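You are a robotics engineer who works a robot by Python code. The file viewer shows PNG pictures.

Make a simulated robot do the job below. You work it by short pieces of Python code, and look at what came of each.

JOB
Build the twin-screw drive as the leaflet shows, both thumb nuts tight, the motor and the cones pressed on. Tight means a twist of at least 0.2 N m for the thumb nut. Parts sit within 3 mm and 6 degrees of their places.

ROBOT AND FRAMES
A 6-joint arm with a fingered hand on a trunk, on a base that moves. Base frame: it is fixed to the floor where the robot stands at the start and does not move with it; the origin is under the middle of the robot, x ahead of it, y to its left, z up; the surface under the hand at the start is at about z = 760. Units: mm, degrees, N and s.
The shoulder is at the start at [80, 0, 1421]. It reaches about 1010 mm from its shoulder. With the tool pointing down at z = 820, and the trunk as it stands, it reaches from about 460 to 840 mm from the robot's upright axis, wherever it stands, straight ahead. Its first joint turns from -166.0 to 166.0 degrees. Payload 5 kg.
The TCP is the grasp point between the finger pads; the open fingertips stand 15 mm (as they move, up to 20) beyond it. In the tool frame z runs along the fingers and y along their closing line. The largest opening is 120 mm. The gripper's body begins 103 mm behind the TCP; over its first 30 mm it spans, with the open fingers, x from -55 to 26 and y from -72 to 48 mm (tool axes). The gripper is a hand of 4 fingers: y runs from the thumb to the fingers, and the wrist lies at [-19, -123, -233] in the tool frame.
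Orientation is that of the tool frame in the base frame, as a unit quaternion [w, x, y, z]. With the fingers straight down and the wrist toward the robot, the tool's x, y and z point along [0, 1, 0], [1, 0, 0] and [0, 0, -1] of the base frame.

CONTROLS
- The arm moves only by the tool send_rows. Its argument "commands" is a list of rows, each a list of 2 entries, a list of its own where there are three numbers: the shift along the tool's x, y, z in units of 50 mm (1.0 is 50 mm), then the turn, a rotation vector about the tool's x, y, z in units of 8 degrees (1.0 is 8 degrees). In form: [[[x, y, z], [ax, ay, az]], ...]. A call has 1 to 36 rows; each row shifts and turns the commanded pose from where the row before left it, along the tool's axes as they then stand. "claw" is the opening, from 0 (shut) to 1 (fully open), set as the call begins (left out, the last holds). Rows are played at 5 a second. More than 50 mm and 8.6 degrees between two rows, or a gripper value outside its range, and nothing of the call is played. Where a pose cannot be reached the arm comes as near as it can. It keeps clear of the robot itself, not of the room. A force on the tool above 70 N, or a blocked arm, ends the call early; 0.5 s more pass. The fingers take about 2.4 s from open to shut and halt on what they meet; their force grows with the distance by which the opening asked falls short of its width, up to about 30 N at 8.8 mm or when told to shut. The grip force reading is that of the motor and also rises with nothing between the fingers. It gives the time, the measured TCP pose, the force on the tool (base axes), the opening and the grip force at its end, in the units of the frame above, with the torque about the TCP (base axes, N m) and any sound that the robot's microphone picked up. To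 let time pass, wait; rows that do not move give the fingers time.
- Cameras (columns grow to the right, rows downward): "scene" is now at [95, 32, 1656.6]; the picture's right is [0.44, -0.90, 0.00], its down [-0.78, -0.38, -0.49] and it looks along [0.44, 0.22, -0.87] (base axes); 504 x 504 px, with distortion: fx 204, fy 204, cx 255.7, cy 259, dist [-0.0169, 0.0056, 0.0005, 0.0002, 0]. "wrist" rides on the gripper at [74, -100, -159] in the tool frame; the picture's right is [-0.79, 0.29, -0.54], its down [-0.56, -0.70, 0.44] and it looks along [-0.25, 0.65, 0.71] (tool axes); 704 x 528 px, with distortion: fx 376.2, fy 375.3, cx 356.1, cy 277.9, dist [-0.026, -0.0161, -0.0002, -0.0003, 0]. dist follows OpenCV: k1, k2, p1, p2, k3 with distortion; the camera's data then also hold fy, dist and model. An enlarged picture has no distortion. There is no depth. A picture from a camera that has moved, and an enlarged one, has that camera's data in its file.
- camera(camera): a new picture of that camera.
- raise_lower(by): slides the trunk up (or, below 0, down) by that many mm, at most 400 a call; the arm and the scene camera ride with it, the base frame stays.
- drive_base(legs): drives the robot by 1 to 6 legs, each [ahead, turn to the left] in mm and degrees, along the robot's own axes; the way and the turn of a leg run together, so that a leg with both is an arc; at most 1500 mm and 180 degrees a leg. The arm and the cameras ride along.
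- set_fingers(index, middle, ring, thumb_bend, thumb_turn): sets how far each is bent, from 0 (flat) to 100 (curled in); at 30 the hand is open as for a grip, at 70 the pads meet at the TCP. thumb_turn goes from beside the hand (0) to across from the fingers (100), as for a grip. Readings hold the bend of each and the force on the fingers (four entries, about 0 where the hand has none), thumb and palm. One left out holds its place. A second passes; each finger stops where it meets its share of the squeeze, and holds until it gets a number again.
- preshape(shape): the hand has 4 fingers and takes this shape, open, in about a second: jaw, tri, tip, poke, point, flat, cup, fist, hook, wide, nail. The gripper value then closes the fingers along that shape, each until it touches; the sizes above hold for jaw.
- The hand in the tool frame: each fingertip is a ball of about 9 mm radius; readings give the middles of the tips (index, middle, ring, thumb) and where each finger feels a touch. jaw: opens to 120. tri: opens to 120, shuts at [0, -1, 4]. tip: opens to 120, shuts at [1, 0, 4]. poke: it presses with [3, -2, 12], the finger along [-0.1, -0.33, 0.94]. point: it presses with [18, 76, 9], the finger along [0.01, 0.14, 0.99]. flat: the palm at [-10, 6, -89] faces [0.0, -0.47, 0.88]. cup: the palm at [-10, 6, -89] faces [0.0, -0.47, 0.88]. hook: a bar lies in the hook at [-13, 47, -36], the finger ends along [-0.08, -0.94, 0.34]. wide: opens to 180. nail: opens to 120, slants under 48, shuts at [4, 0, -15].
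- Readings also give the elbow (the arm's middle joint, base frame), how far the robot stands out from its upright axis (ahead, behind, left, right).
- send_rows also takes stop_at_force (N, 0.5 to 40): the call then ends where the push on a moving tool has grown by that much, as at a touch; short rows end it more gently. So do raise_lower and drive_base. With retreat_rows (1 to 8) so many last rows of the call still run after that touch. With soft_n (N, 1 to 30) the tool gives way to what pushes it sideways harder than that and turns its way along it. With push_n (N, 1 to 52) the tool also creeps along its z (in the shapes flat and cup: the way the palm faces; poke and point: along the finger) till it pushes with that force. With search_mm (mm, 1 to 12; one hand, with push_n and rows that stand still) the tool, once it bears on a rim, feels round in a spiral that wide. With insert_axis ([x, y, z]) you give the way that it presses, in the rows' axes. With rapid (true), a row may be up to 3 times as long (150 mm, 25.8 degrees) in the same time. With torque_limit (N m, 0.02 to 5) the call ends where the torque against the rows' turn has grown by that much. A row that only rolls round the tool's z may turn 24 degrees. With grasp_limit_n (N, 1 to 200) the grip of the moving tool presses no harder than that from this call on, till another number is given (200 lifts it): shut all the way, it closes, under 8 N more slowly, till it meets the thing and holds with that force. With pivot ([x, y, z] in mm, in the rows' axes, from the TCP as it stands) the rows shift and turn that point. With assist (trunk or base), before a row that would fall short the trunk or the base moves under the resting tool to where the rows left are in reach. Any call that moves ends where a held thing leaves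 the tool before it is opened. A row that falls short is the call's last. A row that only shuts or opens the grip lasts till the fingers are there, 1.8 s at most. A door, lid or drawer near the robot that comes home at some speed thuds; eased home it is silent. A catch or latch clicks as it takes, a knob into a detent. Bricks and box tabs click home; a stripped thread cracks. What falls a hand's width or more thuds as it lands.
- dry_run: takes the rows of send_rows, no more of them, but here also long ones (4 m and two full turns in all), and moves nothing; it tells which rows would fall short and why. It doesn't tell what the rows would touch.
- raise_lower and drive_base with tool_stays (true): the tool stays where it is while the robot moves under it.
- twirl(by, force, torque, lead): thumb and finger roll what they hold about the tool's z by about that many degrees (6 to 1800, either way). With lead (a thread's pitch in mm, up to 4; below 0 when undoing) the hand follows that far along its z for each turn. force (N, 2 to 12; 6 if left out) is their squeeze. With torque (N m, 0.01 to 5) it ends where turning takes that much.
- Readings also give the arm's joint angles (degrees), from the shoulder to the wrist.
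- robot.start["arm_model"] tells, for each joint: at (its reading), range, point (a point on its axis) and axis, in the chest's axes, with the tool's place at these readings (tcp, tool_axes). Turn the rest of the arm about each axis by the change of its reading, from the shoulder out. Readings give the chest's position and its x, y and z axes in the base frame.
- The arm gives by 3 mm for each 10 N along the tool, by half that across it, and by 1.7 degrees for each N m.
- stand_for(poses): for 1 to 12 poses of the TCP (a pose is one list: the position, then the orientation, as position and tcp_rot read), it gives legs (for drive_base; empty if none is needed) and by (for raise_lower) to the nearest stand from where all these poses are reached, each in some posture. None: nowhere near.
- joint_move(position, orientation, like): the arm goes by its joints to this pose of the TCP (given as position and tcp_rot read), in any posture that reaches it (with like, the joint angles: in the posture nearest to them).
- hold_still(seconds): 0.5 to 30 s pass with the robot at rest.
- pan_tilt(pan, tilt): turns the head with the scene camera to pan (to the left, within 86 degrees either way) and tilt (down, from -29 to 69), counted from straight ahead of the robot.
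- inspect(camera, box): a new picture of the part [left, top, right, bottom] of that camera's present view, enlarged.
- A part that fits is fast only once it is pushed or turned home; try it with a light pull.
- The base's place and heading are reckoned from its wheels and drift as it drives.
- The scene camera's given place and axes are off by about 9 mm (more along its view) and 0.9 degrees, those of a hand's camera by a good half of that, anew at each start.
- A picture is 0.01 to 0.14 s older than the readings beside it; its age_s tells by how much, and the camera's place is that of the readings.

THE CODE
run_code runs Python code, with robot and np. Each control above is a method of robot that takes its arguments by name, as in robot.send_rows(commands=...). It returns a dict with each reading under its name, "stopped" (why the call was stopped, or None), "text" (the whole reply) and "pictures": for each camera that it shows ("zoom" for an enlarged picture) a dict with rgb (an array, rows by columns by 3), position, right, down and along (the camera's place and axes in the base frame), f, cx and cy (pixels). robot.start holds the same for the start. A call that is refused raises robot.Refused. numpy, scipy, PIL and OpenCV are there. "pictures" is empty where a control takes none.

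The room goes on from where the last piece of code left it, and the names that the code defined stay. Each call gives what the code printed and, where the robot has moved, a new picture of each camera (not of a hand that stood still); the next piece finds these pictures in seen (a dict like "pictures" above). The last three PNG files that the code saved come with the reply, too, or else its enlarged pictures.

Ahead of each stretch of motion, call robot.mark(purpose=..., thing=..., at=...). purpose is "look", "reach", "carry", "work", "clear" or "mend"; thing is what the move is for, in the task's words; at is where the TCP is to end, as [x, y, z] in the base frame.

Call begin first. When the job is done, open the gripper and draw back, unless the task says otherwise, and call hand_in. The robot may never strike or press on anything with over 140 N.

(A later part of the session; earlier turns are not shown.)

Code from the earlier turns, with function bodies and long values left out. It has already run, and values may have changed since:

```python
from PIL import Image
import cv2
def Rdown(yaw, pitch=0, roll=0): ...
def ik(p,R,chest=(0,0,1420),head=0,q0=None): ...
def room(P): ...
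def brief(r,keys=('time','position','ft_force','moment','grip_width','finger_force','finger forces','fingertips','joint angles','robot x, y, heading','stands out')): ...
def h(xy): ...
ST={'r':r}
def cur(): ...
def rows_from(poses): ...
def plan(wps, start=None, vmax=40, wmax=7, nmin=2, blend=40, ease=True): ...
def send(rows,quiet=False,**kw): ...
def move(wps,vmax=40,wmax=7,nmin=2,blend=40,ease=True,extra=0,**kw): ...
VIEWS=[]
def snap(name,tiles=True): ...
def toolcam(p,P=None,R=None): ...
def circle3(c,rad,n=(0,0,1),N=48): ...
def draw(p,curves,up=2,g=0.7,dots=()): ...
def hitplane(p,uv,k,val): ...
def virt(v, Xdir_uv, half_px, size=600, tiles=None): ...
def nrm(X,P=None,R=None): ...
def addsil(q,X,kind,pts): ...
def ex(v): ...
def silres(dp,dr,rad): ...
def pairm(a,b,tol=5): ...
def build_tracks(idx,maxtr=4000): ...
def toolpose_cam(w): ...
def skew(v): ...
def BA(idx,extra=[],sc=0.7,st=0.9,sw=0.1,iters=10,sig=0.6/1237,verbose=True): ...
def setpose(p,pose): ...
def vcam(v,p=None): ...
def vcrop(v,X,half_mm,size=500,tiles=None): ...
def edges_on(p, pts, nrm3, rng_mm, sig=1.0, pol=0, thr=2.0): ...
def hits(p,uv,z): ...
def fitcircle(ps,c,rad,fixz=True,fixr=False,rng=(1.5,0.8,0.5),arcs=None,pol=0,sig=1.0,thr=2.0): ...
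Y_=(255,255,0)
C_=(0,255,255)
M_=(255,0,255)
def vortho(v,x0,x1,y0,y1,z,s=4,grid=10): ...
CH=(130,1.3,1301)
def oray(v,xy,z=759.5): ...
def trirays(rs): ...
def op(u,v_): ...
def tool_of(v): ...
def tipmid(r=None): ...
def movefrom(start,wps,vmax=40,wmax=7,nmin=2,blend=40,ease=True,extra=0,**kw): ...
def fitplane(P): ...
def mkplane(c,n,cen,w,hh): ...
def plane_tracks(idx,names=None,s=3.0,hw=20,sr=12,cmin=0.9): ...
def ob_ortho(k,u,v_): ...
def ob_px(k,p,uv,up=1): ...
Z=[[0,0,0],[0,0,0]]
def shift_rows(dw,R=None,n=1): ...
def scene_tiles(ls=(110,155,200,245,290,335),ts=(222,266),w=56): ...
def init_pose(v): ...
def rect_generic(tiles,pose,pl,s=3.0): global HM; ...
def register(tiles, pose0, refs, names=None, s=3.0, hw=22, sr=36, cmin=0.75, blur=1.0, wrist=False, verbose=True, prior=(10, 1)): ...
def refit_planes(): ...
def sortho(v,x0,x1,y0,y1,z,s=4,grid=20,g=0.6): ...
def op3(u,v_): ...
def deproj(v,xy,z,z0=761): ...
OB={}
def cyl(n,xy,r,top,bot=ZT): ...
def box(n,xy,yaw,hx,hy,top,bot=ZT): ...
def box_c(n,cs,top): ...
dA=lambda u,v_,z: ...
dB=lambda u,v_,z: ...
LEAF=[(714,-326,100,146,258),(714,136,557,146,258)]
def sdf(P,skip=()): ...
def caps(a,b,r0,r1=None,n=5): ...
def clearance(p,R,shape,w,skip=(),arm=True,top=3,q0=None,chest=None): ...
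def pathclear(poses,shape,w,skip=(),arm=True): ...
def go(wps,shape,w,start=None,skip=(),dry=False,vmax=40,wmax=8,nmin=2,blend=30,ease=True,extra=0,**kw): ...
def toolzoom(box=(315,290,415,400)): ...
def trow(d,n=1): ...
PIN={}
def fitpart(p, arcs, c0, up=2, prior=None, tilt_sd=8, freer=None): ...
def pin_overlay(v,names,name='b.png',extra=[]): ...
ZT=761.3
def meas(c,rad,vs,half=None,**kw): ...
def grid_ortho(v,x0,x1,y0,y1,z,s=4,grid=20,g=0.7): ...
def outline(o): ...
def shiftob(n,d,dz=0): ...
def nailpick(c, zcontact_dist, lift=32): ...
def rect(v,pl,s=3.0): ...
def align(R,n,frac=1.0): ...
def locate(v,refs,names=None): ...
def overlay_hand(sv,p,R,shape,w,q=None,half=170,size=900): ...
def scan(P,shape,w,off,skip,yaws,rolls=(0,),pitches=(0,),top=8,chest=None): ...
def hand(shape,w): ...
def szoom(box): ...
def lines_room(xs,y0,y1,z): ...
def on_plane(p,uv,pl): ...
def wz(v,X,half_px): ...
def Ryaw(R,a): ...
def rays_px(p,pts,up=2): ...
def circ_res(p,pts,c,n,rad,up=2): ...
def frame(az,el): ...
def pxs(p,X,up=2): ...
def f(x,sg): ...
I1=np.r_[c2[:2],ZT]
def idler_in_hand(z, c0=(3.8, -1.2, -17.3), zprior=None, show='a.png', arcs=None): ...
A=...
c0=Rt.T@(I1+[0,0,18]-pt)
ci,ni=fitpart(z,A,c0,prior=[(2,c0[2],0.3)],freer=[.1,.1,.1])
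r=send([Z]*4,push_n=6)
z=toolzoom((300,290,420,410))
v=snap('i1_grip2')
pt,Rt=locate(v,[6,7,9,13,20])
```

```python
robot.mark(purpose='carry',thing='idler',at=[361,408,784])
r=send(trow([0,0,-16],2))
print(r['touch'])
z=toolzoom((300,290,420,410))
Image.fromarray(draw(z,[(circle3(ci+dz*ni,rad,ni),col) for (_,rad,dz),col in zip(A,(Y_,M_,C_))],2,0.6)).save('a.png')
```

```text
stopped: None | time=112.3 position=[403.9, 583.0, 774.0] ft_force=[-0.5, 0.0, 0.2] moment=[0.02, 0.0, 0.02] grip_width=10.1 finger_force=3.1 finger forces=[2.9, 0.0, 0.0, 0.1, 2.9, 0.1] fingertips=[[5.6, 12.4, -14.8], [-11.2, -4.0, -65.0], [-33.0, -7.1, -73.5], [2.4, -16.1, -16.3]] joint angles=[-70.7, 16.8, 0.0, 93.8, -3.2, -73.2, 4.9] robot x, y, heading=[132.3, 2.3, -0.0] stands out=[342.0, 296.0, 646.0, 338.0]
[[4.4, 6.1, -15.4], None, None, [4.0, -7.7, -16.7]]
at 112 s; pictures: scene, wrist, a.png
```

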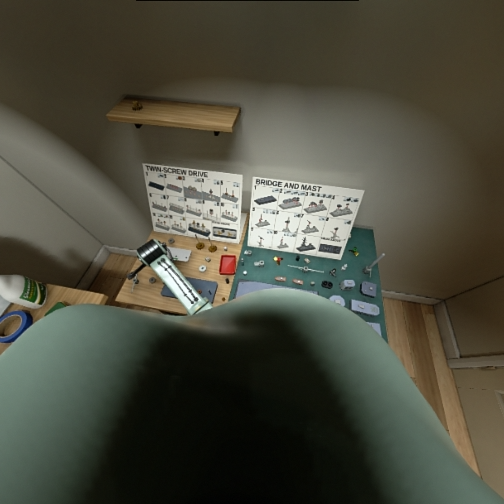

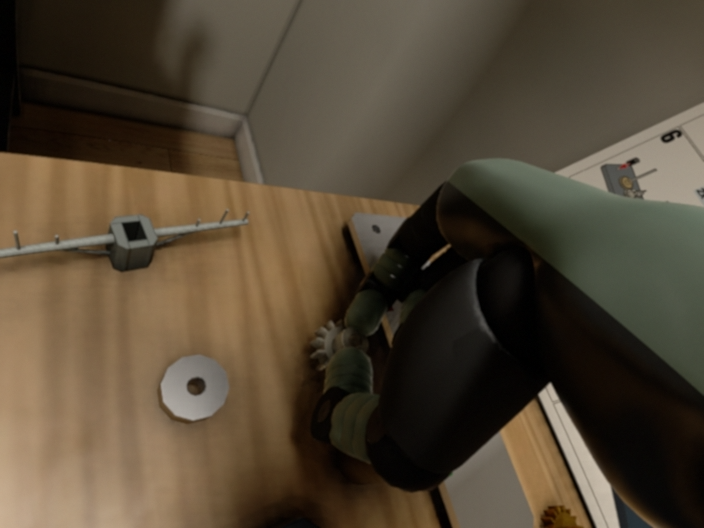

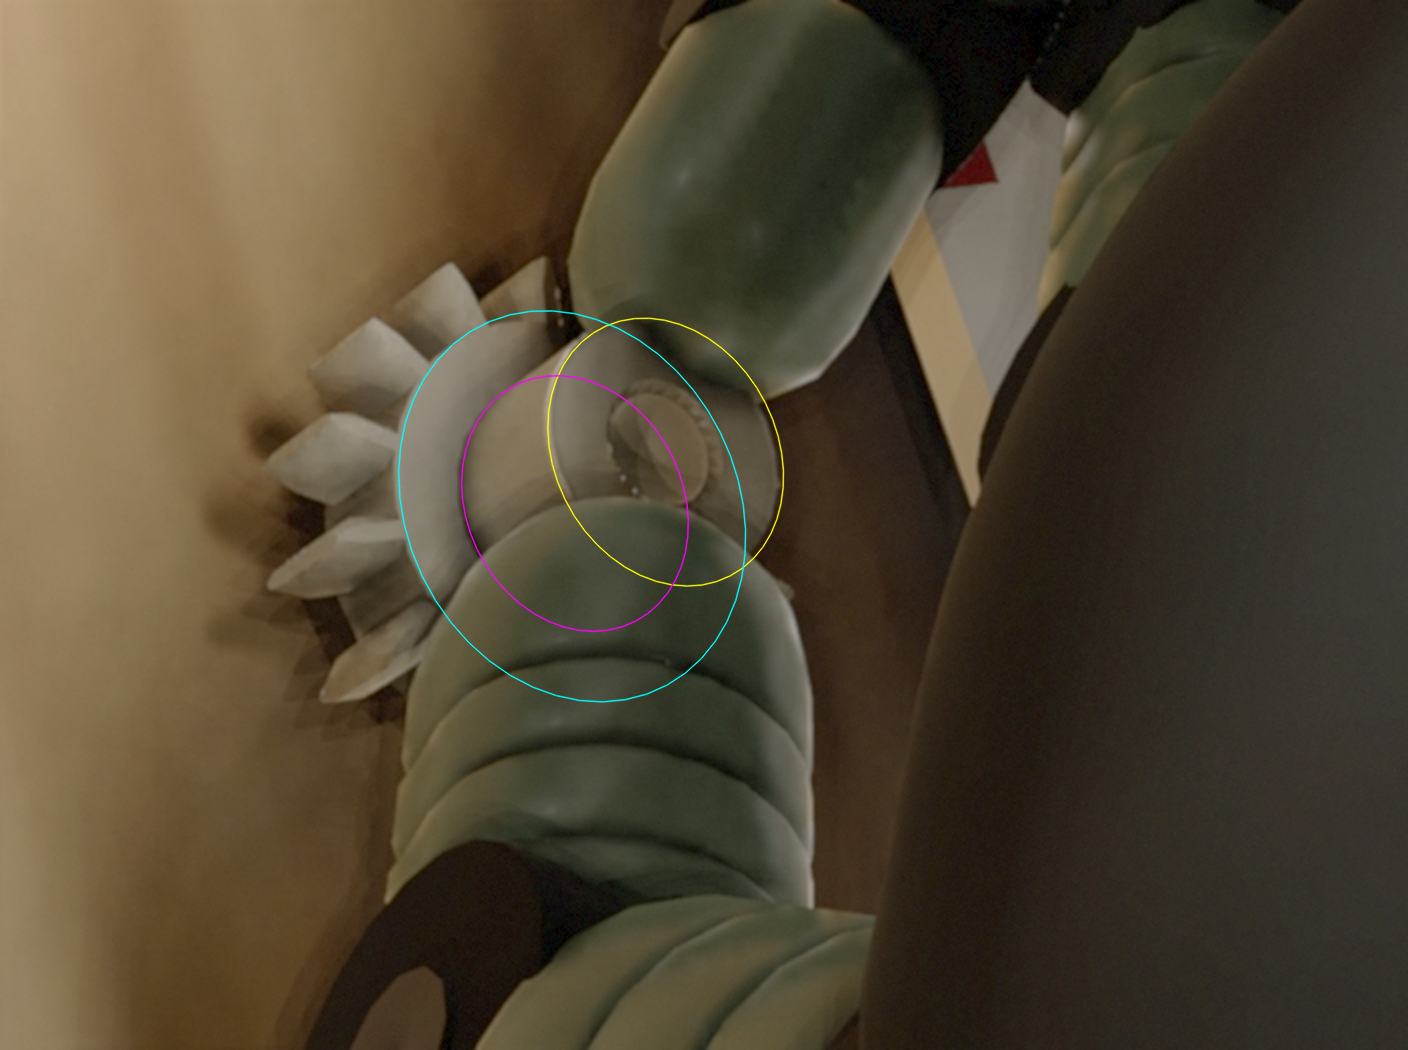

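```python
zA=z
r=robot.hold_still(seconds=1.5); ST['r']=r; brief(r); print(r['touch'])
z=toolzoom((300,290,420,410))
def shift2(a,b,box):
    g=lambda p:cv2.GaussianBlur(cv2.cvtColor(p['rgb'],cv2.COLOR_RGB2GRAY).astype(np.float32),(0,0),1.0)
    A_,B_=g(a),g(b); l,t,r_,b_=box; sr=14
    cc=cv2.matchTemplate(B_[t-sr:b_+sr,l-sr:r_+sr],A_[t:b_,l:r_],cv2.TM_CCOEFF_NORMED); _,mx,_,(x,y)=cv2.minMaxLoc(cc)
    if not(0<x<2*sr and 0<y<2*sr): return None
    dx=.5*(cc[y,x-1]-cc[y,x+1])/(cc[y,x-1]-2*mx+cc[y,x+1]); dy=.5*(cc[y-1,x]-cc[y+1,x])/(cc[y-1,x]-2*mx+cc[y+1,x])
    return round(float(x-sr+dx),2),round(float(y-sr+dy),2),round(mx,2)
for bx in [(140,150,230,290),(265,175,365,245),(300,20,470,160),(200,270,400,400)]: print(shift2(zA,z,bx))
Image.fromarray(draw(z,[(circle3(ci+dz*ni,rad,ni),col) for (_,rad,dz),col in zip(A,(Y_,M_,C_))],2,0.6)).save('a.png')
```

```text
stopped: None | time=113.8 position=[403.9, 583.1, 774.0] ft_force=[0.8, -1.0, 1.3] moment=[0.0, -0.01, 0.01] grip_width=10.1 finger_force=2.9 finger forces=[2.8, 0.0, 0.0, 0.0, 2.8, 0.1] fingertips=[[5.6, 12.4, -14.8], [-11.0, -3.3, -64.2], [-33.0, -6.7, -73.0], [2.4, -16.1, -16.3]] joint angles=[-70.7, 16.8, 0.0, 93.8, -3.2, -73.2, 4.9] robot x, y, heading=[132.3, 2.3, -0.0] stands out=[342.0, 296.0, 647.0, 338.0]
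[[4.0, 5.5, -15.5], None, None, [3.9, -8.1, -17.6]]
(0.37, 1.13, 1.0)
(0.56, 0.24, 1.0)
(-0.03, 0.08, 1.0)
(1.05, 0.81, 1.0)
at 114 s; pictures: scene, wrist, a.png
```

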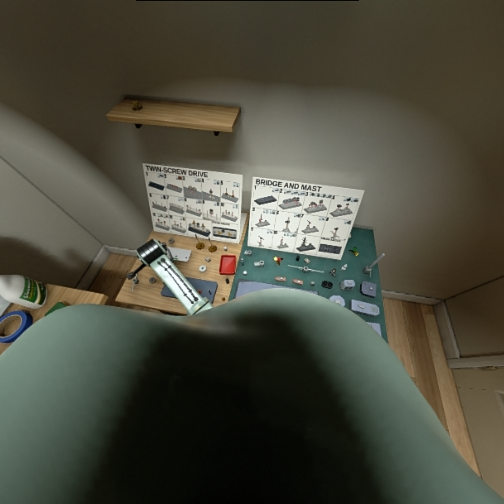

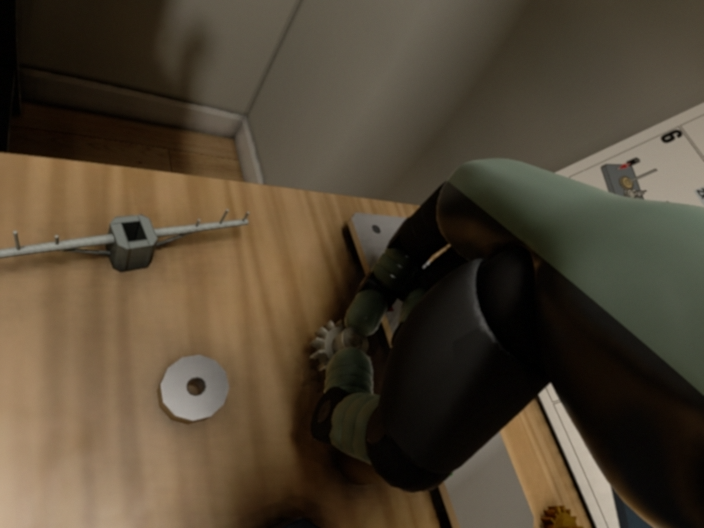

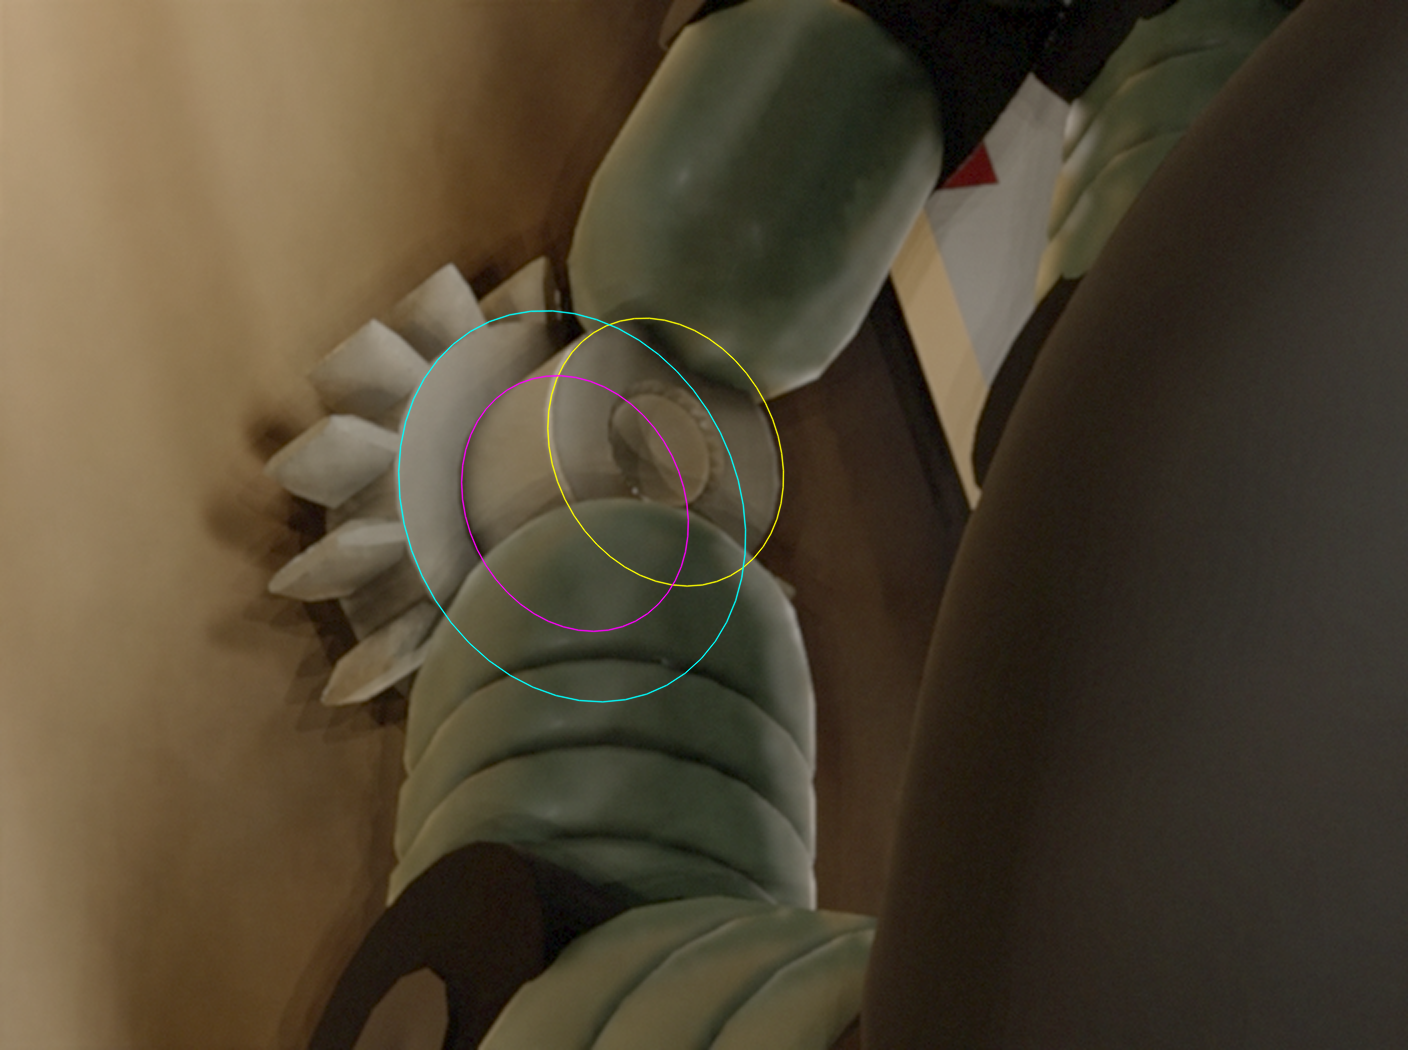

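```python
OB.pop('idler1'); OB.pop('idler1h')
v=snap('i1_lift'); pt,Rt=locate(v,[6,7,9,13,20,21]); print(pt)
cb=np.array([4.7,-0.7,2.0])  # idler's bottom centre in the tool frame
Rp=Rdown(52,1,0); pp=PIN['idlL']+[0,0,5]-Rp@cb
r=go([(pt+[0,0,45],None),(pp+[3,15,18],Rp),(pp,Rp)],'nail',11,start=(pt,Rt),vmax=30,blend=20)
print(r['touch'])
v=snap('i1_over'); pt,Rt=locate(v,[6,7,9,13]); print(pt,pp)
z=toolzoom((300,290,420,410))
for bx in [(140,150,230,290),(265,175,365,245),(300,20,470,160),(200,270,400,400)]: print(shift2(zA,z,bx))
Image.fromarray(draw(z,[(circle3(Rt.T@(PIN['idlL']-pt),2),Y_),(circle3(Rt.T@(np.r_[PIN['idlL'][:2],783.5]-pt),8),C_)],2,0.6)).save('a.png')
pin_overlay(v,['pinL','idlL','idlR','pinion pin','pinR'])
```

```text
reg n 75 inl 69 med 0.06 [ 0.27 -0.78  0.91 -0.05 -0.01 -0.11]
[403.14 580.8  775.29]
rows 10 worst (('motor', 6.3, 18), array([403., 581., 775.])) ikerr 0.0 q5 min -89.0 q3 max 128.0 max dq 5.0
stopped: None | time=116.2 position=[362.6, 409.3, 805.2] ft_force=[0.7, -0.2, -1.4] moment=[-0.02, -0.01, -0.01] grip_width=9.4 finger_force=3.1 finger forces=[2.8, 0.1, 0.1, 0.1, 2.8, 0.0] fingertips=[[5.6, 12.4, -14.8], [-11.0, -3.3, -64.2], [-33.7, -7.1, -74.1], [2.4, -16.1, -16.3]] joint angles=[-72.6, -5.8, 0.0, 127.1, -12.4, -84.9, 17.8] robot x, y, heading=[132.3, 2.3, -0.0] stands out=[303.0, 296.0, 466.0, 338.0]
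[[4.0, 5.2, -14.5], None, None, [3.5, -8.6, -15.7]]
reg n 130 inl 129 med 0.01 [ 0.1  -0.79 -0.31  0.08  0.04 -0.13]
[362.81 408.07 805.33] [361.97 406.56 807.29]
(-1.41, 2.33, 0.82)
(-0.63, 1.38, 0.88)
None
(-0.49, 1.26, 0.86)
at 116 s; pictures: scene, wrist, a.png, b.png
```

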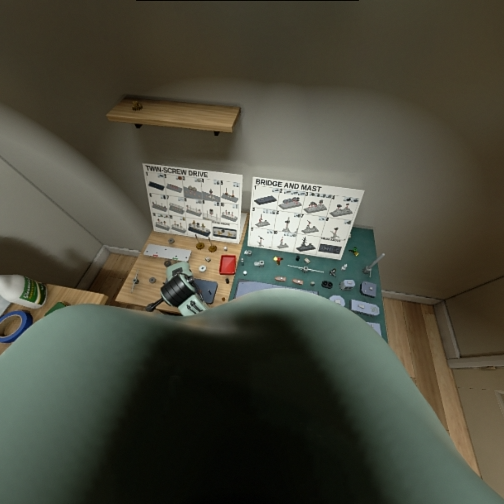

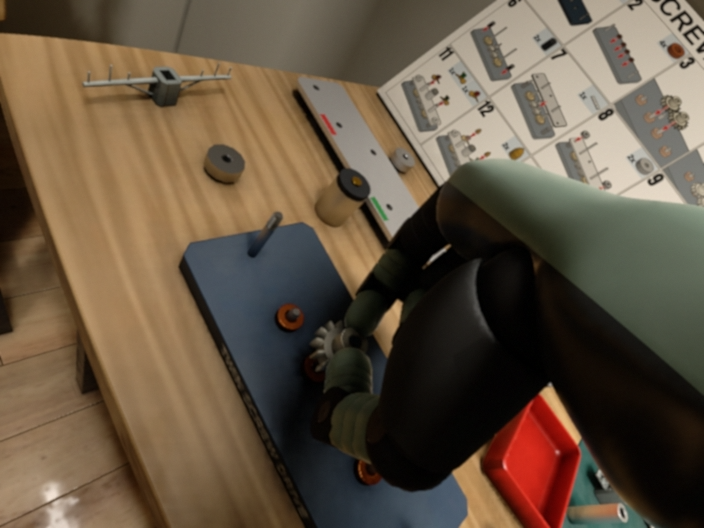

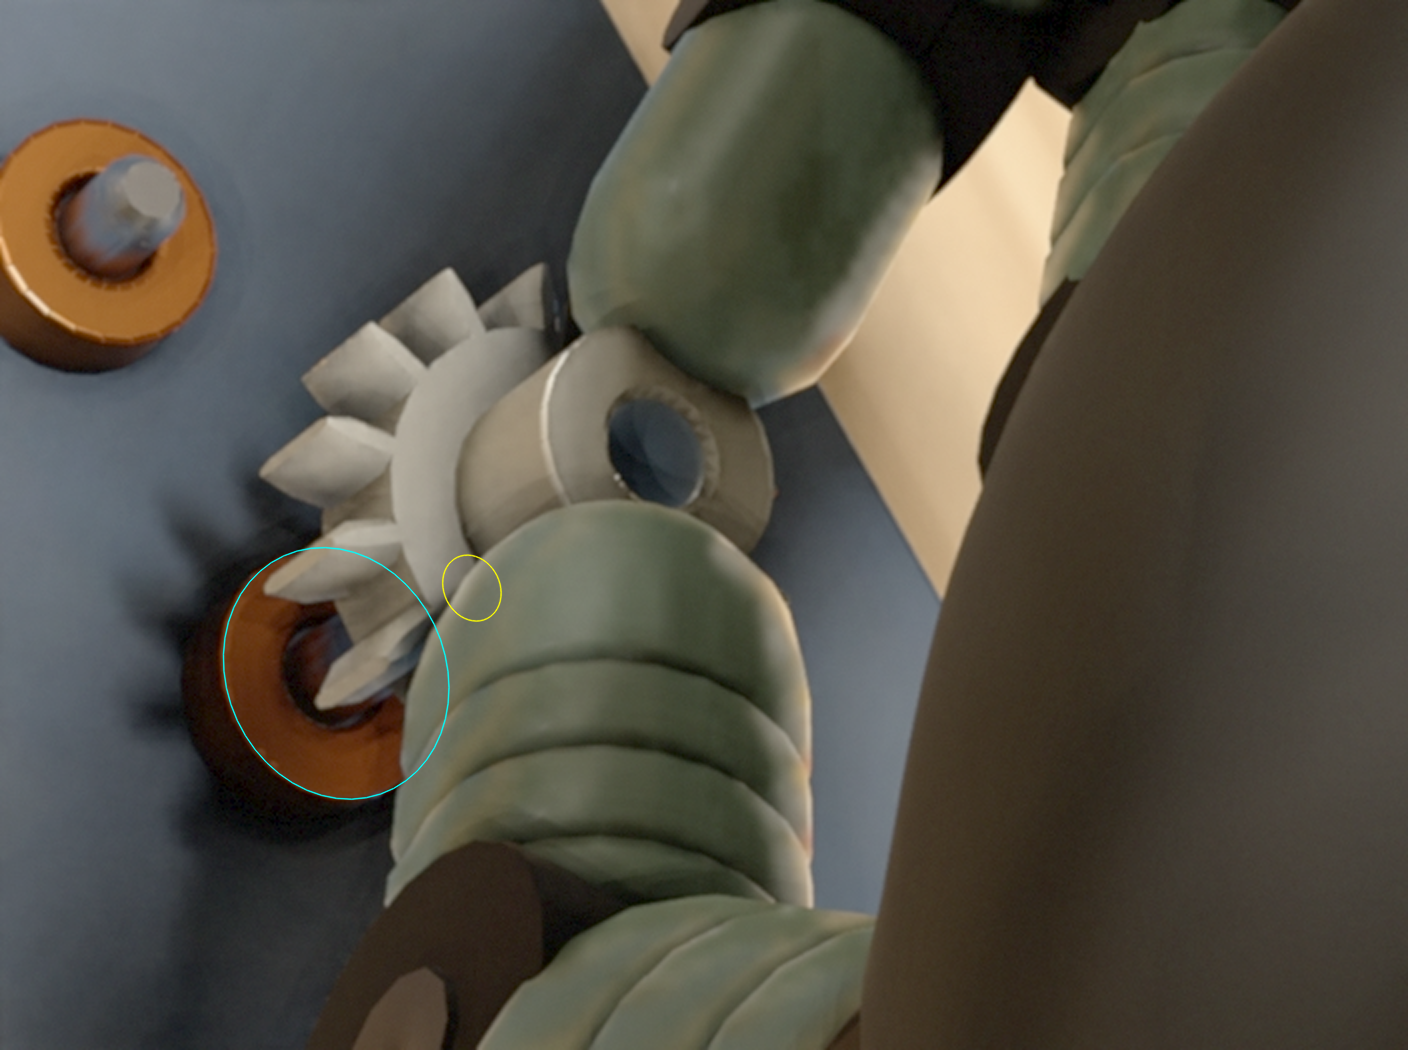

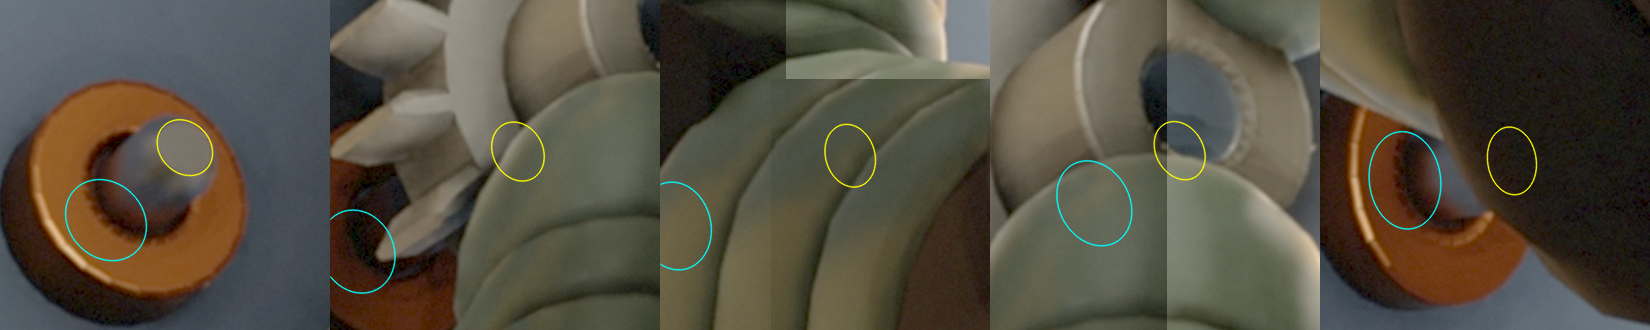

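```python
A=[([(556,365),(546,395),(543,425),(546,455),(554,482),(564,503),(760,420),(769,445),(774,480),(772,510),(764,535),(752,553),(585,335),(605,326)],7.53,0),
   ([(480,418),(466,440),(458,470),(458,500),(466,530),(477,552)],7.4,10),
   ([(520,327),(490,330),(455,346),(426,371),(403,410),(392,460),(393,505),(404,555),(422,595)],11.5,10)]
ci,ni=fitpart(z,A,ci,prior=[(1,-1.2,0.3)],freer=[.05,.05,.05])
Image.fromarray(draw(z,[(circle3(ci+dz*ni,rad,ni),col) for (_,rad,dz),col in zip(A,(Y_,M_,C_))],2,0.6)).save('a.png')
cb=ci+18*ni; print(cb, Rt.T@(PIN['idlL']-pt), Rt.T@[0,0,-1.], Rt@ni)
```

```text
fit [  4.85  -0.81 -15.54  -1.44  -1.43   0.02  -0.1    0.01] sd [0.15 0.21 0.33 0.37 0.33] rms 1.07
[ 4.4  -1.26  2.45] [ 4.41 -2.48  5.02] [-0.01 -0.02  1.  ] [ 0.01 -0.01 -1.  ]
at 116 s; pictures: a.png
```

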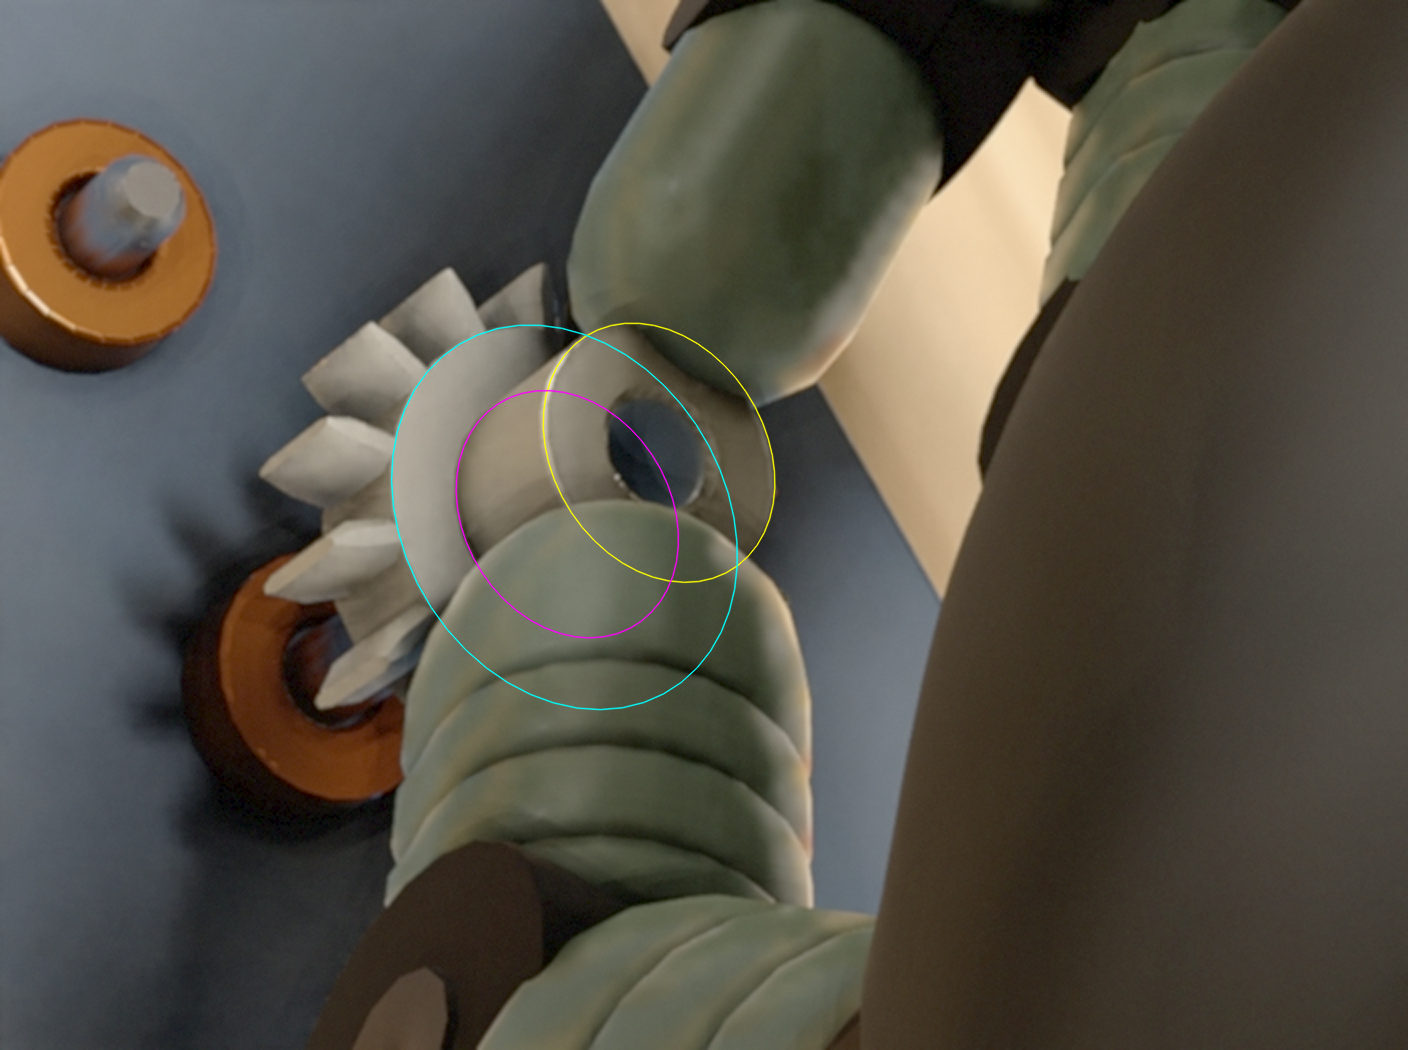

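```python
cb=cb+[0.05,-0.1,-0.1]
d=PIN['idlL']-(pt+Rt@cb); print(d)
r=send(shift_rows([d[0],d[1],-0.8],Rt,1)+[Z])
r=send(shift_rows([0,0,d[2]+0.8-17.3],Rt,6),stop_at_force=3.5)
print(r['touch'])
v=snap('i1_down'); pt2,Rt2=locate(v,[6,7,9,13]); print(pt2,pt2+Rt2@cb,PIN['idlL'])
z=toolzoom((300,290,420,410))
Image.fromarray(draw(z,[(circle3(ci+dz*ni,rad,ni),col) for (_,rad,dz),col in zip(A,(Y_,M_,C_))],2,0.6)).save('a.png')
```

```text
[-0.63 -0.84 -2.7 ]
stopped: None | time=116.7 position=[362.3, 409.8, 803.4] ft_force=[0.1, -0.1, 0.0] moment=[-0.03, 0.0, 0.02] grip_width=9.5 finger_force=3.1 finger forces=[2.8, 0.1, 0.0, 0.1, 2.8, 0.0] fingertips=[[5.6, 12.4, -14.8], [-11.0, -3.3, -64.2], [-33.2, -7.1, -72.6], [2.4, -16.1, -16.3]] joint angles=[-72.8, -6.0, 0.0, 127.0, -12.5, -84.7, 18.0] robot x, y, heading=[132.3, 2.3, -0.0] stands out=[302.0, 296.0, 466.0, 338.0]
stopped: stopped in row 6: the force on the tool changed by as much as was asked; the commanded pose now lies on the row's line, as far along as the tool got | time=118.5 position=[361.8, 407.7, 791.4] ft_force=[1.2, 1.7, 1.2] moment=[0.02, -0.01, 0.03] grip_width=9.5 finger_force=3.2 finger forces=[4.1, 0.1, 0.0, 0.1, 2.1, 0.0] fingertips=[[5.0, 13.0, -14.0], [-11.0, -3.3, -64.2], [-33.2, -7.1, -72.6], [2.4, -16.1, -16.3]] joint angles=[-72.8, -6.9, 0.0, 125.5, -12.6, -82.4, 18.5] robot x, y, heading=[132.3, 2.3, -0.0] stands out=[302.0, 296.0, 465.0, 338.0]
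[[3.6, 6.9, -14.0], None, None, [3.2, -7.3, -16.0]]
reg n 127 inl 126 med 0.01 [ 0.36 -0.49 -0.59  0.05  0.05  0.03]
[361.68 407.09 791.28] [357.36 408.8  788.92] [357.85 408.93 800.28]
at 119 s; pictures: scene, wrist, a.png
```

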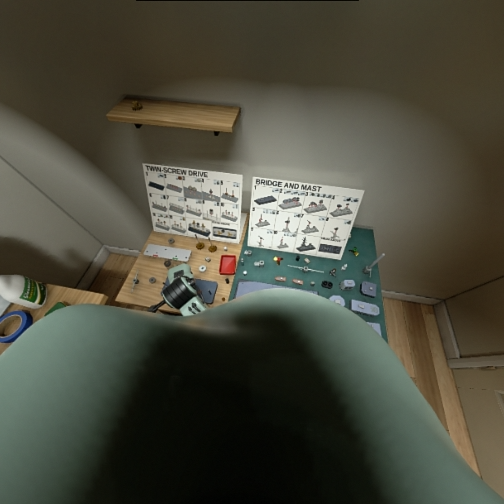

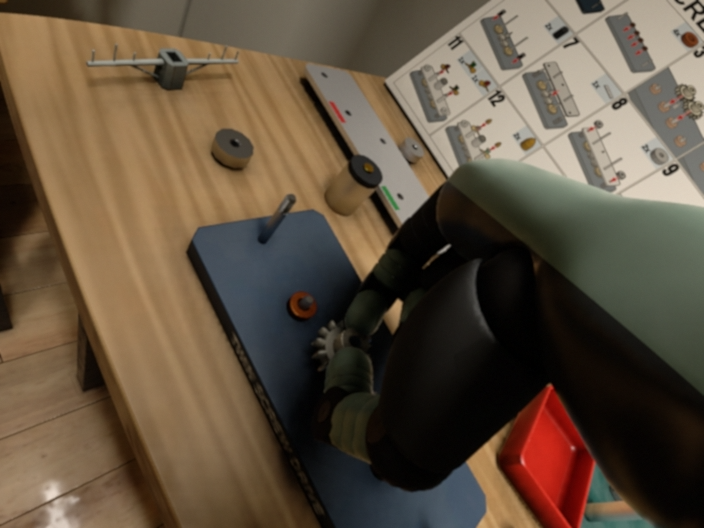

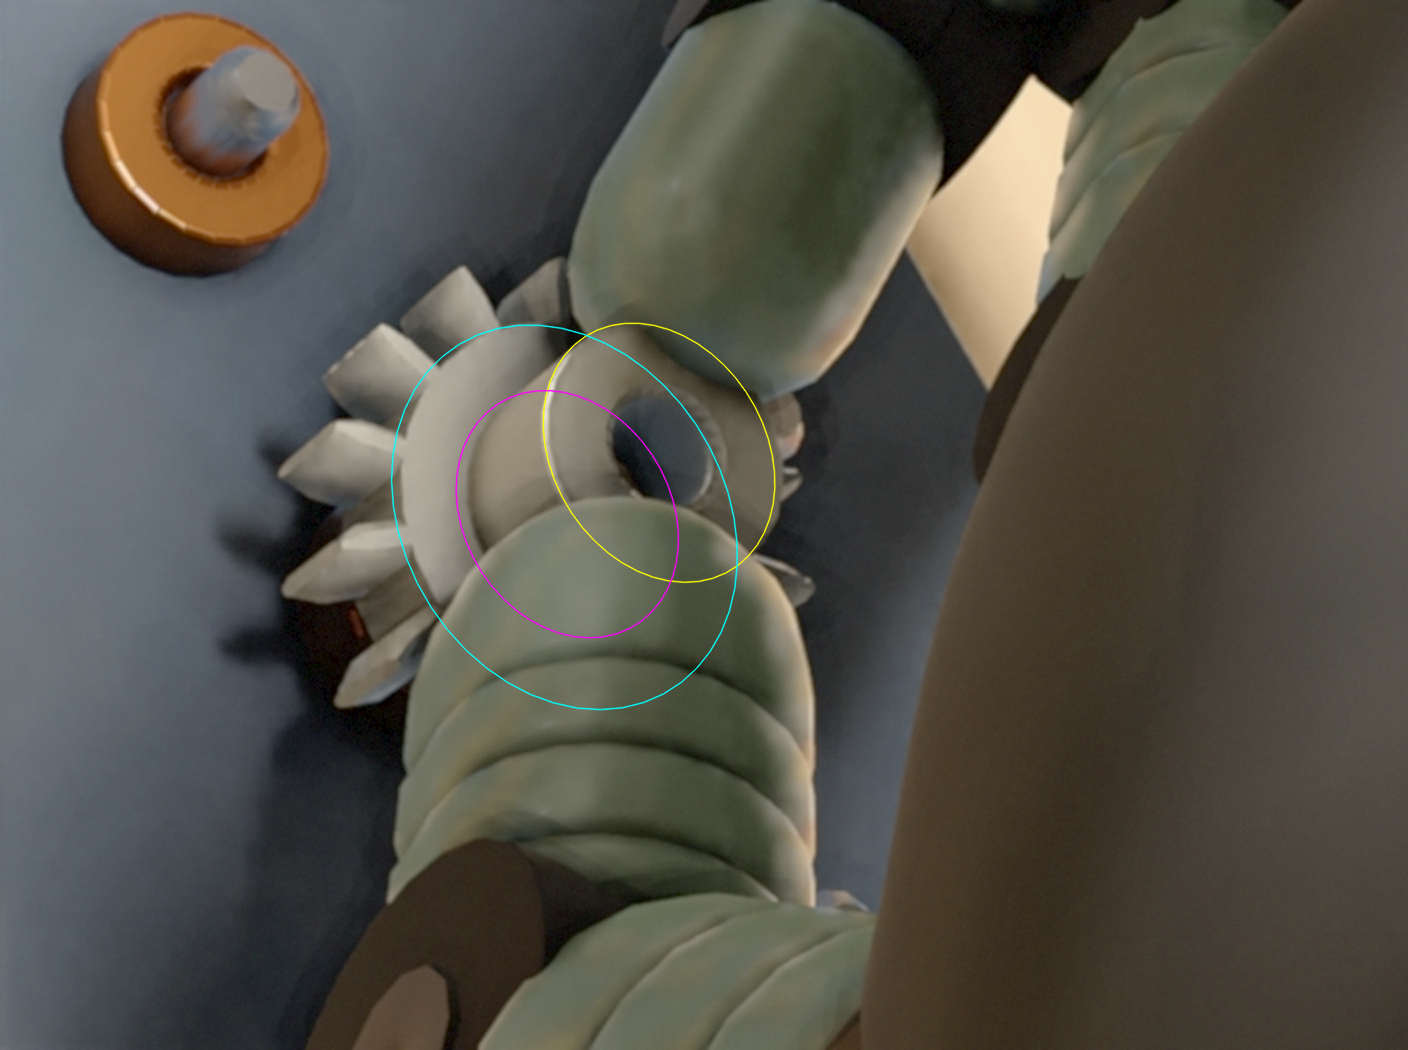

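```python
r=send(shift_rows([0.55,0.6,-0.8],Rt2,1)+shift_rows([0,0,-5.2],Rt2,3),stop_at_force=4)
print(r['touch'])
v=snap('i1_down2'); pt2,Rt2=locate(v,[6,7,9,13]); print(pt2,pt2+Rt2@cb,PIN['idlL'])
z=toolzoom((300,290,420,410))
Image.fromarray(draw(z,[(circle3(Rt2.T@(np.r_[PIN['idlL'][:2],783.5+18-dz]-pt2),rad,Rt2.T@[0,0,1.]),col) for (_,rad,dz),col in zip(A,(Y_,M_,C_))],2,0.6)).save('a.png')
```

```text
stopped: None | time=119.8 position=[360.8, 408.7, 784.3] ft_force=[1.2, 0.2, 0.4] moment=[0.01, 0.0, -0.04] grip_width=9.4 finger_force=3.5 finger forces=[2.8, 0.0, 0.0, 0.1, 2.2, 0.0] fingertips=[[5.0, 13.0, -14.0], [-11.0, -3.3, -64.2], [-33.2, -7.1, -72.6], [2.4, -16.1, -16.3]] joint angles=[-72.7, -7.1, 0.0, 124.6, -12.5, -81.4, 18.7] robot x, y, heading=[132.3, 2.3, -0.0] stands out=[302.0, 296.0, 466.0, 338.0]
[[3.9, 5.4, -15.5], None, None, [4.3, -7.6, -16.0]]
reg n 128 inl 127 med 0.02 [ 0.42 -1.21  0.05  0.04  0.08  0.01]
[362.32 407.36 784.98] [357.99 409.07 782.63] [357.85 408.93 800.28]
at 120 s; pictures: scene, wrist, a.png
```

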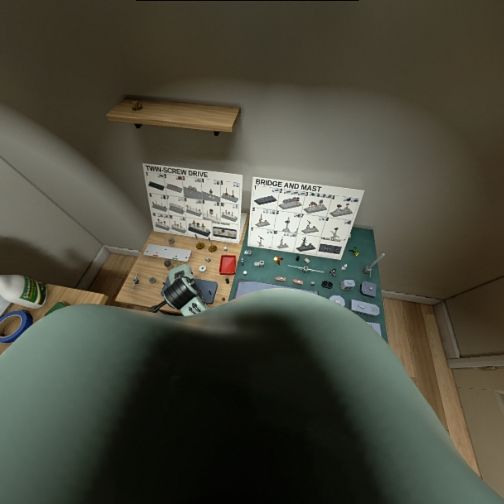

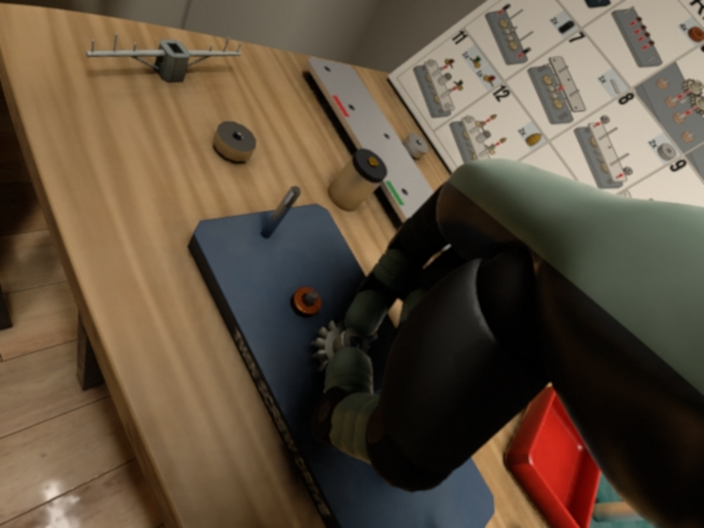

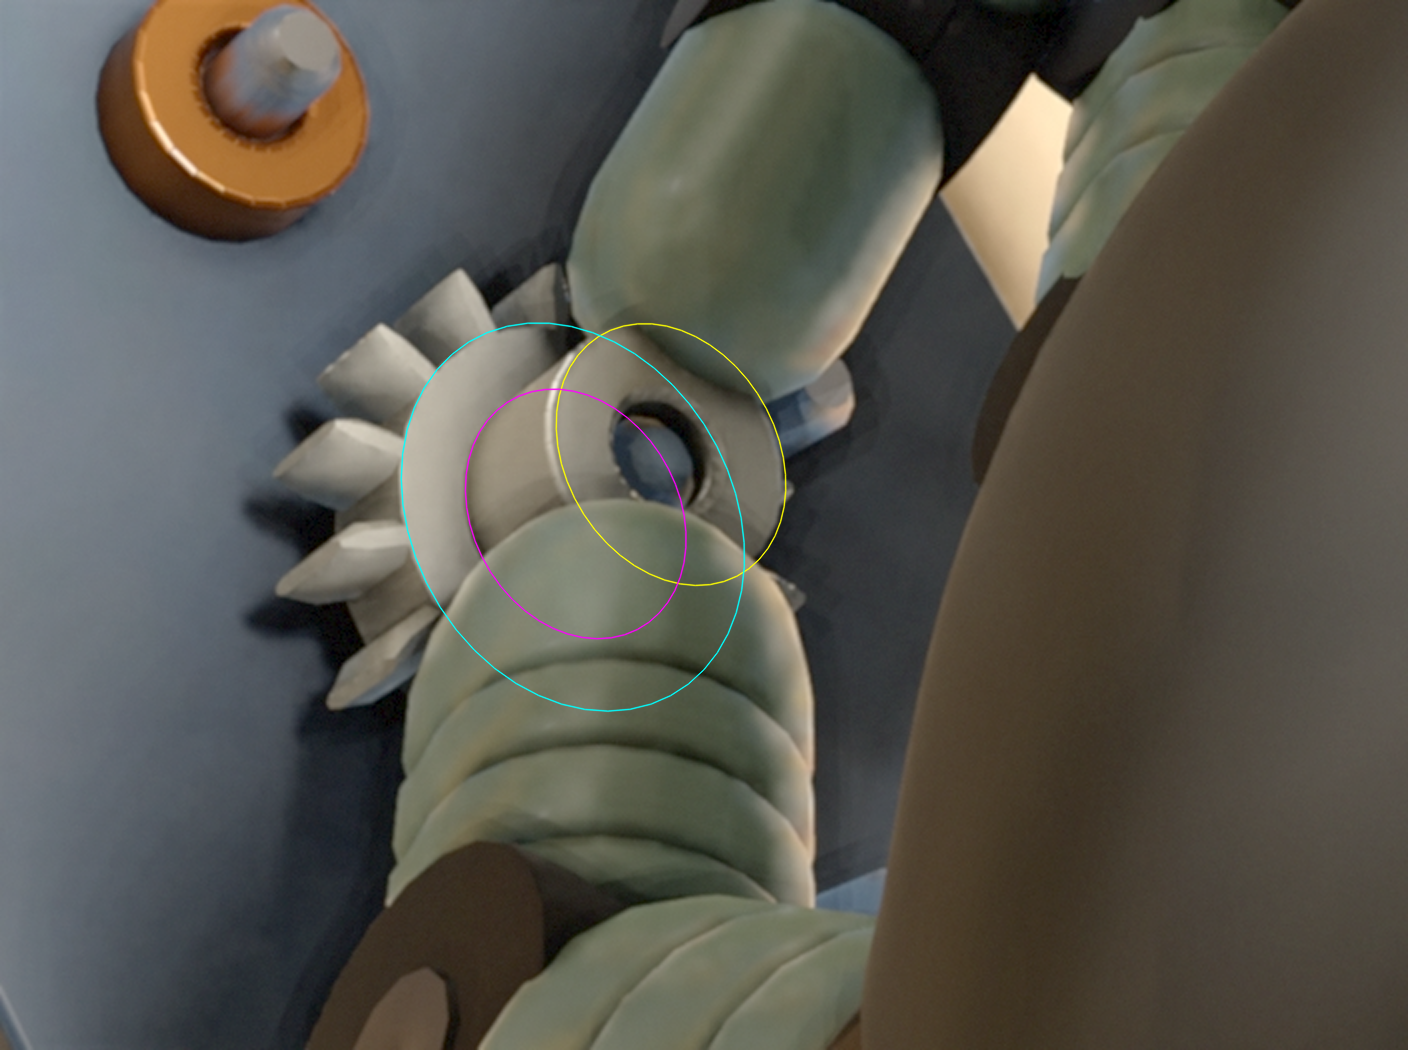

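```python
pS=(pt2,Rt2)
cyl('idl1',PIN['idlL'],15.6,791.5); cyl('idl1h',PIN['idlL'],7.5,801.5)
I2=np.array([926.4,-112.1,ZT]); print(LEAF,room(I2))
scan(I2+[0,0,16.3],'nail',24,(3.6,-1,-16),('idler2','idler2h'),range(-40,41,5),rolls=(-5,0,3,6,10),pitches=(0,),top=14)
for i in (14,15,16,17):
    v=VIEWS[i]; print(i,v['name'],v['r']['position'],'pose' in v and tool_of(v)[0])
```

```text
[(713, -332, 100, 153, 266), (713, 132, 557, 153, 266)] [ 857.45 -368.18  761.3 ]
yaw,pitch,roll (-5, 0, 10) [('wall', 11.3, 9), ('leaf0', 15.4, 64), ('mast0', 20.4, 96)] q=[ 15.  36.  60.  16. -61. -11.] err=0
yaw,pitch,roll (-10, 0, 10) [('leaf0', 10.0, 80), ('wall', 13.4, 9), ('mast0', 26.2, 96)] q=[ 15.  35.  62.  12. -60.  -4.] err=0
yaw,pitch,roll (0, 0, 10) [('wall', 9.6, 9), ('mast0', 16.4, 96), ('leaf0', 19.2, 64)] q=[ 16.  37.  57.  20. -61. -17.] err=0
yaw,pitch,roll (0, 0, 6) [('wall', 9.1, 9), ('leaf0', 12.3, 64), ('propGb', 22.0, 19)] q=[ 15.  37.  59.  16. -61. -16.] err=0
yaw,pitch,roll (-5, 0, 6) [('leaf0', 8.6, 75), ('wall', 10.7, 9), ('propGb', 24.9, 19)] q=[ 14.  35.  61.  12. -61. -10.] err=0
yaw,pitch,roll (5, 0, 10) [('wall', 8.3, 9), ('mast0', 14.3, 96), ('mast', 18.0, 96)] q=[ 17.  39.  54.  24. -62. -24.] err=0
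yaw,pitch,roll (5, 0, 6) [('wall', 7.9, 9), ('leaf0', 15.7, 64), ('propGb', 19.4, 19)] q=[ 16.  38.  57.  19. -62. -23.] err=0
yaw,pitch,roll (5, 0, 3) [('wall', 7.7, 9), ('leaf0', 10.5, 64), ('propGb', 19.9, 19)] q=[ 15.  37.  58.  16. -62. -22.] err=0
yaw,pitch,roll (0, 0, 3) [('leaf0', 7.4, 75), ('wall', 8.7, 9), ('propGb', 22.6, 19)] q=[ 14.  36.  60.  12. -61. -15.] err=0
yaw,pitch,roll (10, 0, 10) [('wall', 7.4, 9), ('mast0', 14.1, 96), ('propGb', 16.8, 19)] q=[ 18.  41.  50.  27. -63. -31.] err=0
yaw,pitch,roll (25, 0, -5) [('wall', 7.3, 44), ('leaf0', 8.4, 64), ('propGb', 14.6, 19)] q=[ 16.  39.  54.  22. -63. -47.] err=0
yaw,pitch,roll (10, 0, 6) [('wall', 7.2, 9), ('propGb', 17.4, 19), ('leaf0', 19.4, 64)] q=[ 17.  40.  54.  23. -63. -30.] err=0
yaw,pitch,roll (20, 0, 0) [('wall', 7.1, 9), ('leaf0', 14.8, 64), ('propGb', 15.2, 19)] q=[ 16.  40.  52.  23. -64. -41.] err=0
yaw,pitch,roll (10, 0, 3) [('wall', 7.0, 9), ('leaf0', 13.7, 64), ('propGb', 17.8, 19)] q=[ 16.  38.  56.  20. -62. -29.] err=0
14 corner1 [945.3, -154.4, 868.6] [ 945.93 -156.13  869.57]
15 pinion_hover [953.6, -157.5, 802.7] [ 953.4  -158.79  802.64]
16 dropped [697.3, -7.5, 936.7] [696.02  -6.2  936.67]
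17 w4_hover [914.1, -170.6, 775.3] [ 914.13 -170.29  775.04]
at 120 s; pictures: none, as the robot has not moved
```

```python
Rg=Rdown(-3,0,9); pg=I2+[0,0,16.3]-Rg@[4.2,-1,-16]; print(pg)
st=(pt2-Rt2[:,2]*24,Rt2)
for wps in ([(st[0]+[15,-5,50],None),((560,260,890),Rdown(30,0,3)),((745,-120,930),Rdown(0,0,9)),((885,-150,915),Rg),(pg+[-4,-6,80],Rg),(pg+[0,0,28],Rg)],
            [(st[0]+[15,-5,50],None),((560,200,870),Rdown(25,0,3)),((740,-130,880),Rdown(0,0,9)),((880,-150,870),Rg),(pg+[-4,-6,70],Rg),(pg+[0,0,28],Rg)],
            [(st[0]+[15,-5,50],None),((560,200,870),Rdown(25,0,3)),((740,-130,860),Rdown(0,0,9)),((880,-150,850),Rg),(pg+[-2,-3,60],Rg),(pg+[0,0,28],Rg)]):
    go(wps,'nail',24,start=st,dry=True,vmax=45,blend=50)
```

```text
[ 927.31 -113.8   761.14]
rows 24 worst (('wall', 10.6, 9), array([ 927., -114.,  789.])) ikerr 0.0 q5 min -105.0 q3 max 137.0 max dq 9.0
rows 23 worst (('wall', 10.6, 9), array([ 927., -114.,  789.])) ikerr 0.0 q5 min -99.0 q3 max 140.0 max dq 10.0
rows 23 worst (('wall', 10.6, 9), array([ 927., -114.,  789.])) ikerr 0.0 q5 min -97.0 q3 max 140.0 max dq 10.0
at 120 s; pictures: none, as the robot has not moved
```

```python
def pathlist(wps,shape,w,start,skip=(),vmax=45,blend=50,lim=35):
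    q=np.array(ST['r']['joint angles'])
    for k,(p,R) in enumerate(plan(wps,start,vmax,8,2,blend,True)):
        q,e,_=ik(p,R,CH,q0=q); c,info=clearance(p,R,shape,w,skip,True,2,q0=q)
        if c[0][1]<lim: print(k,p.round(0),c,info)
wps=[(st[0]+[15,-5,50],None),((560,200,870),Rdown(25,0,3)),((740,-130,880),Rdown(0,0,9)),((880,-150,870),Rg),(pg+[-4,-6,70],Rg),(pg+[0,0,28],Rg)]
pathlist(wps,'nail',24,st)
```

```text
0 [362. 407. 809.] [('idl1h', 17.9, 15), ('idlR', 21.4, 15)] q=[-73.  -6. 128. -13. -86.  18.] err=0
1 [367. 405. 826.] [('idl1h', 33.1, 15), ('idlR', 34.2, 15)] q=[-72.  -5. 130. -12. -89.  16.] err=0
18 [ 810. -140.  875.] [('leaf0', 34.5, 1), ('mast0', 41.3, 46)] q=[ 22.  25.  98.  19. -90. -12.] err=0
20 [ 892. -141.  858.] [('leaf0', 29.1, 19), ('wall', 52.4, 9)] q=[ 19.  34.  79.  17. -79. -11.] err=0
21 [ 919. -122.  831.] [('leaf0', 19.1, 25), ('wall', 20.6, 9)] q=[ 16.  36.  71.  16. -72. -11.] err=0
22 [ 926. -116.  804.] [('wall', 12.6, 9), ('leaf0', 15.3, 64)] q=[ 16.  36.  66.  16. -68. -11.] err=0
23 [ 927. -114.  789.] [('wall', 10.6, 9), ('leaf0', 13.1, 64)] q=[ 16.  36.  64.  16. -65. -12.] err=0
at 120 s; pictures: none, as the robot has not moved
```

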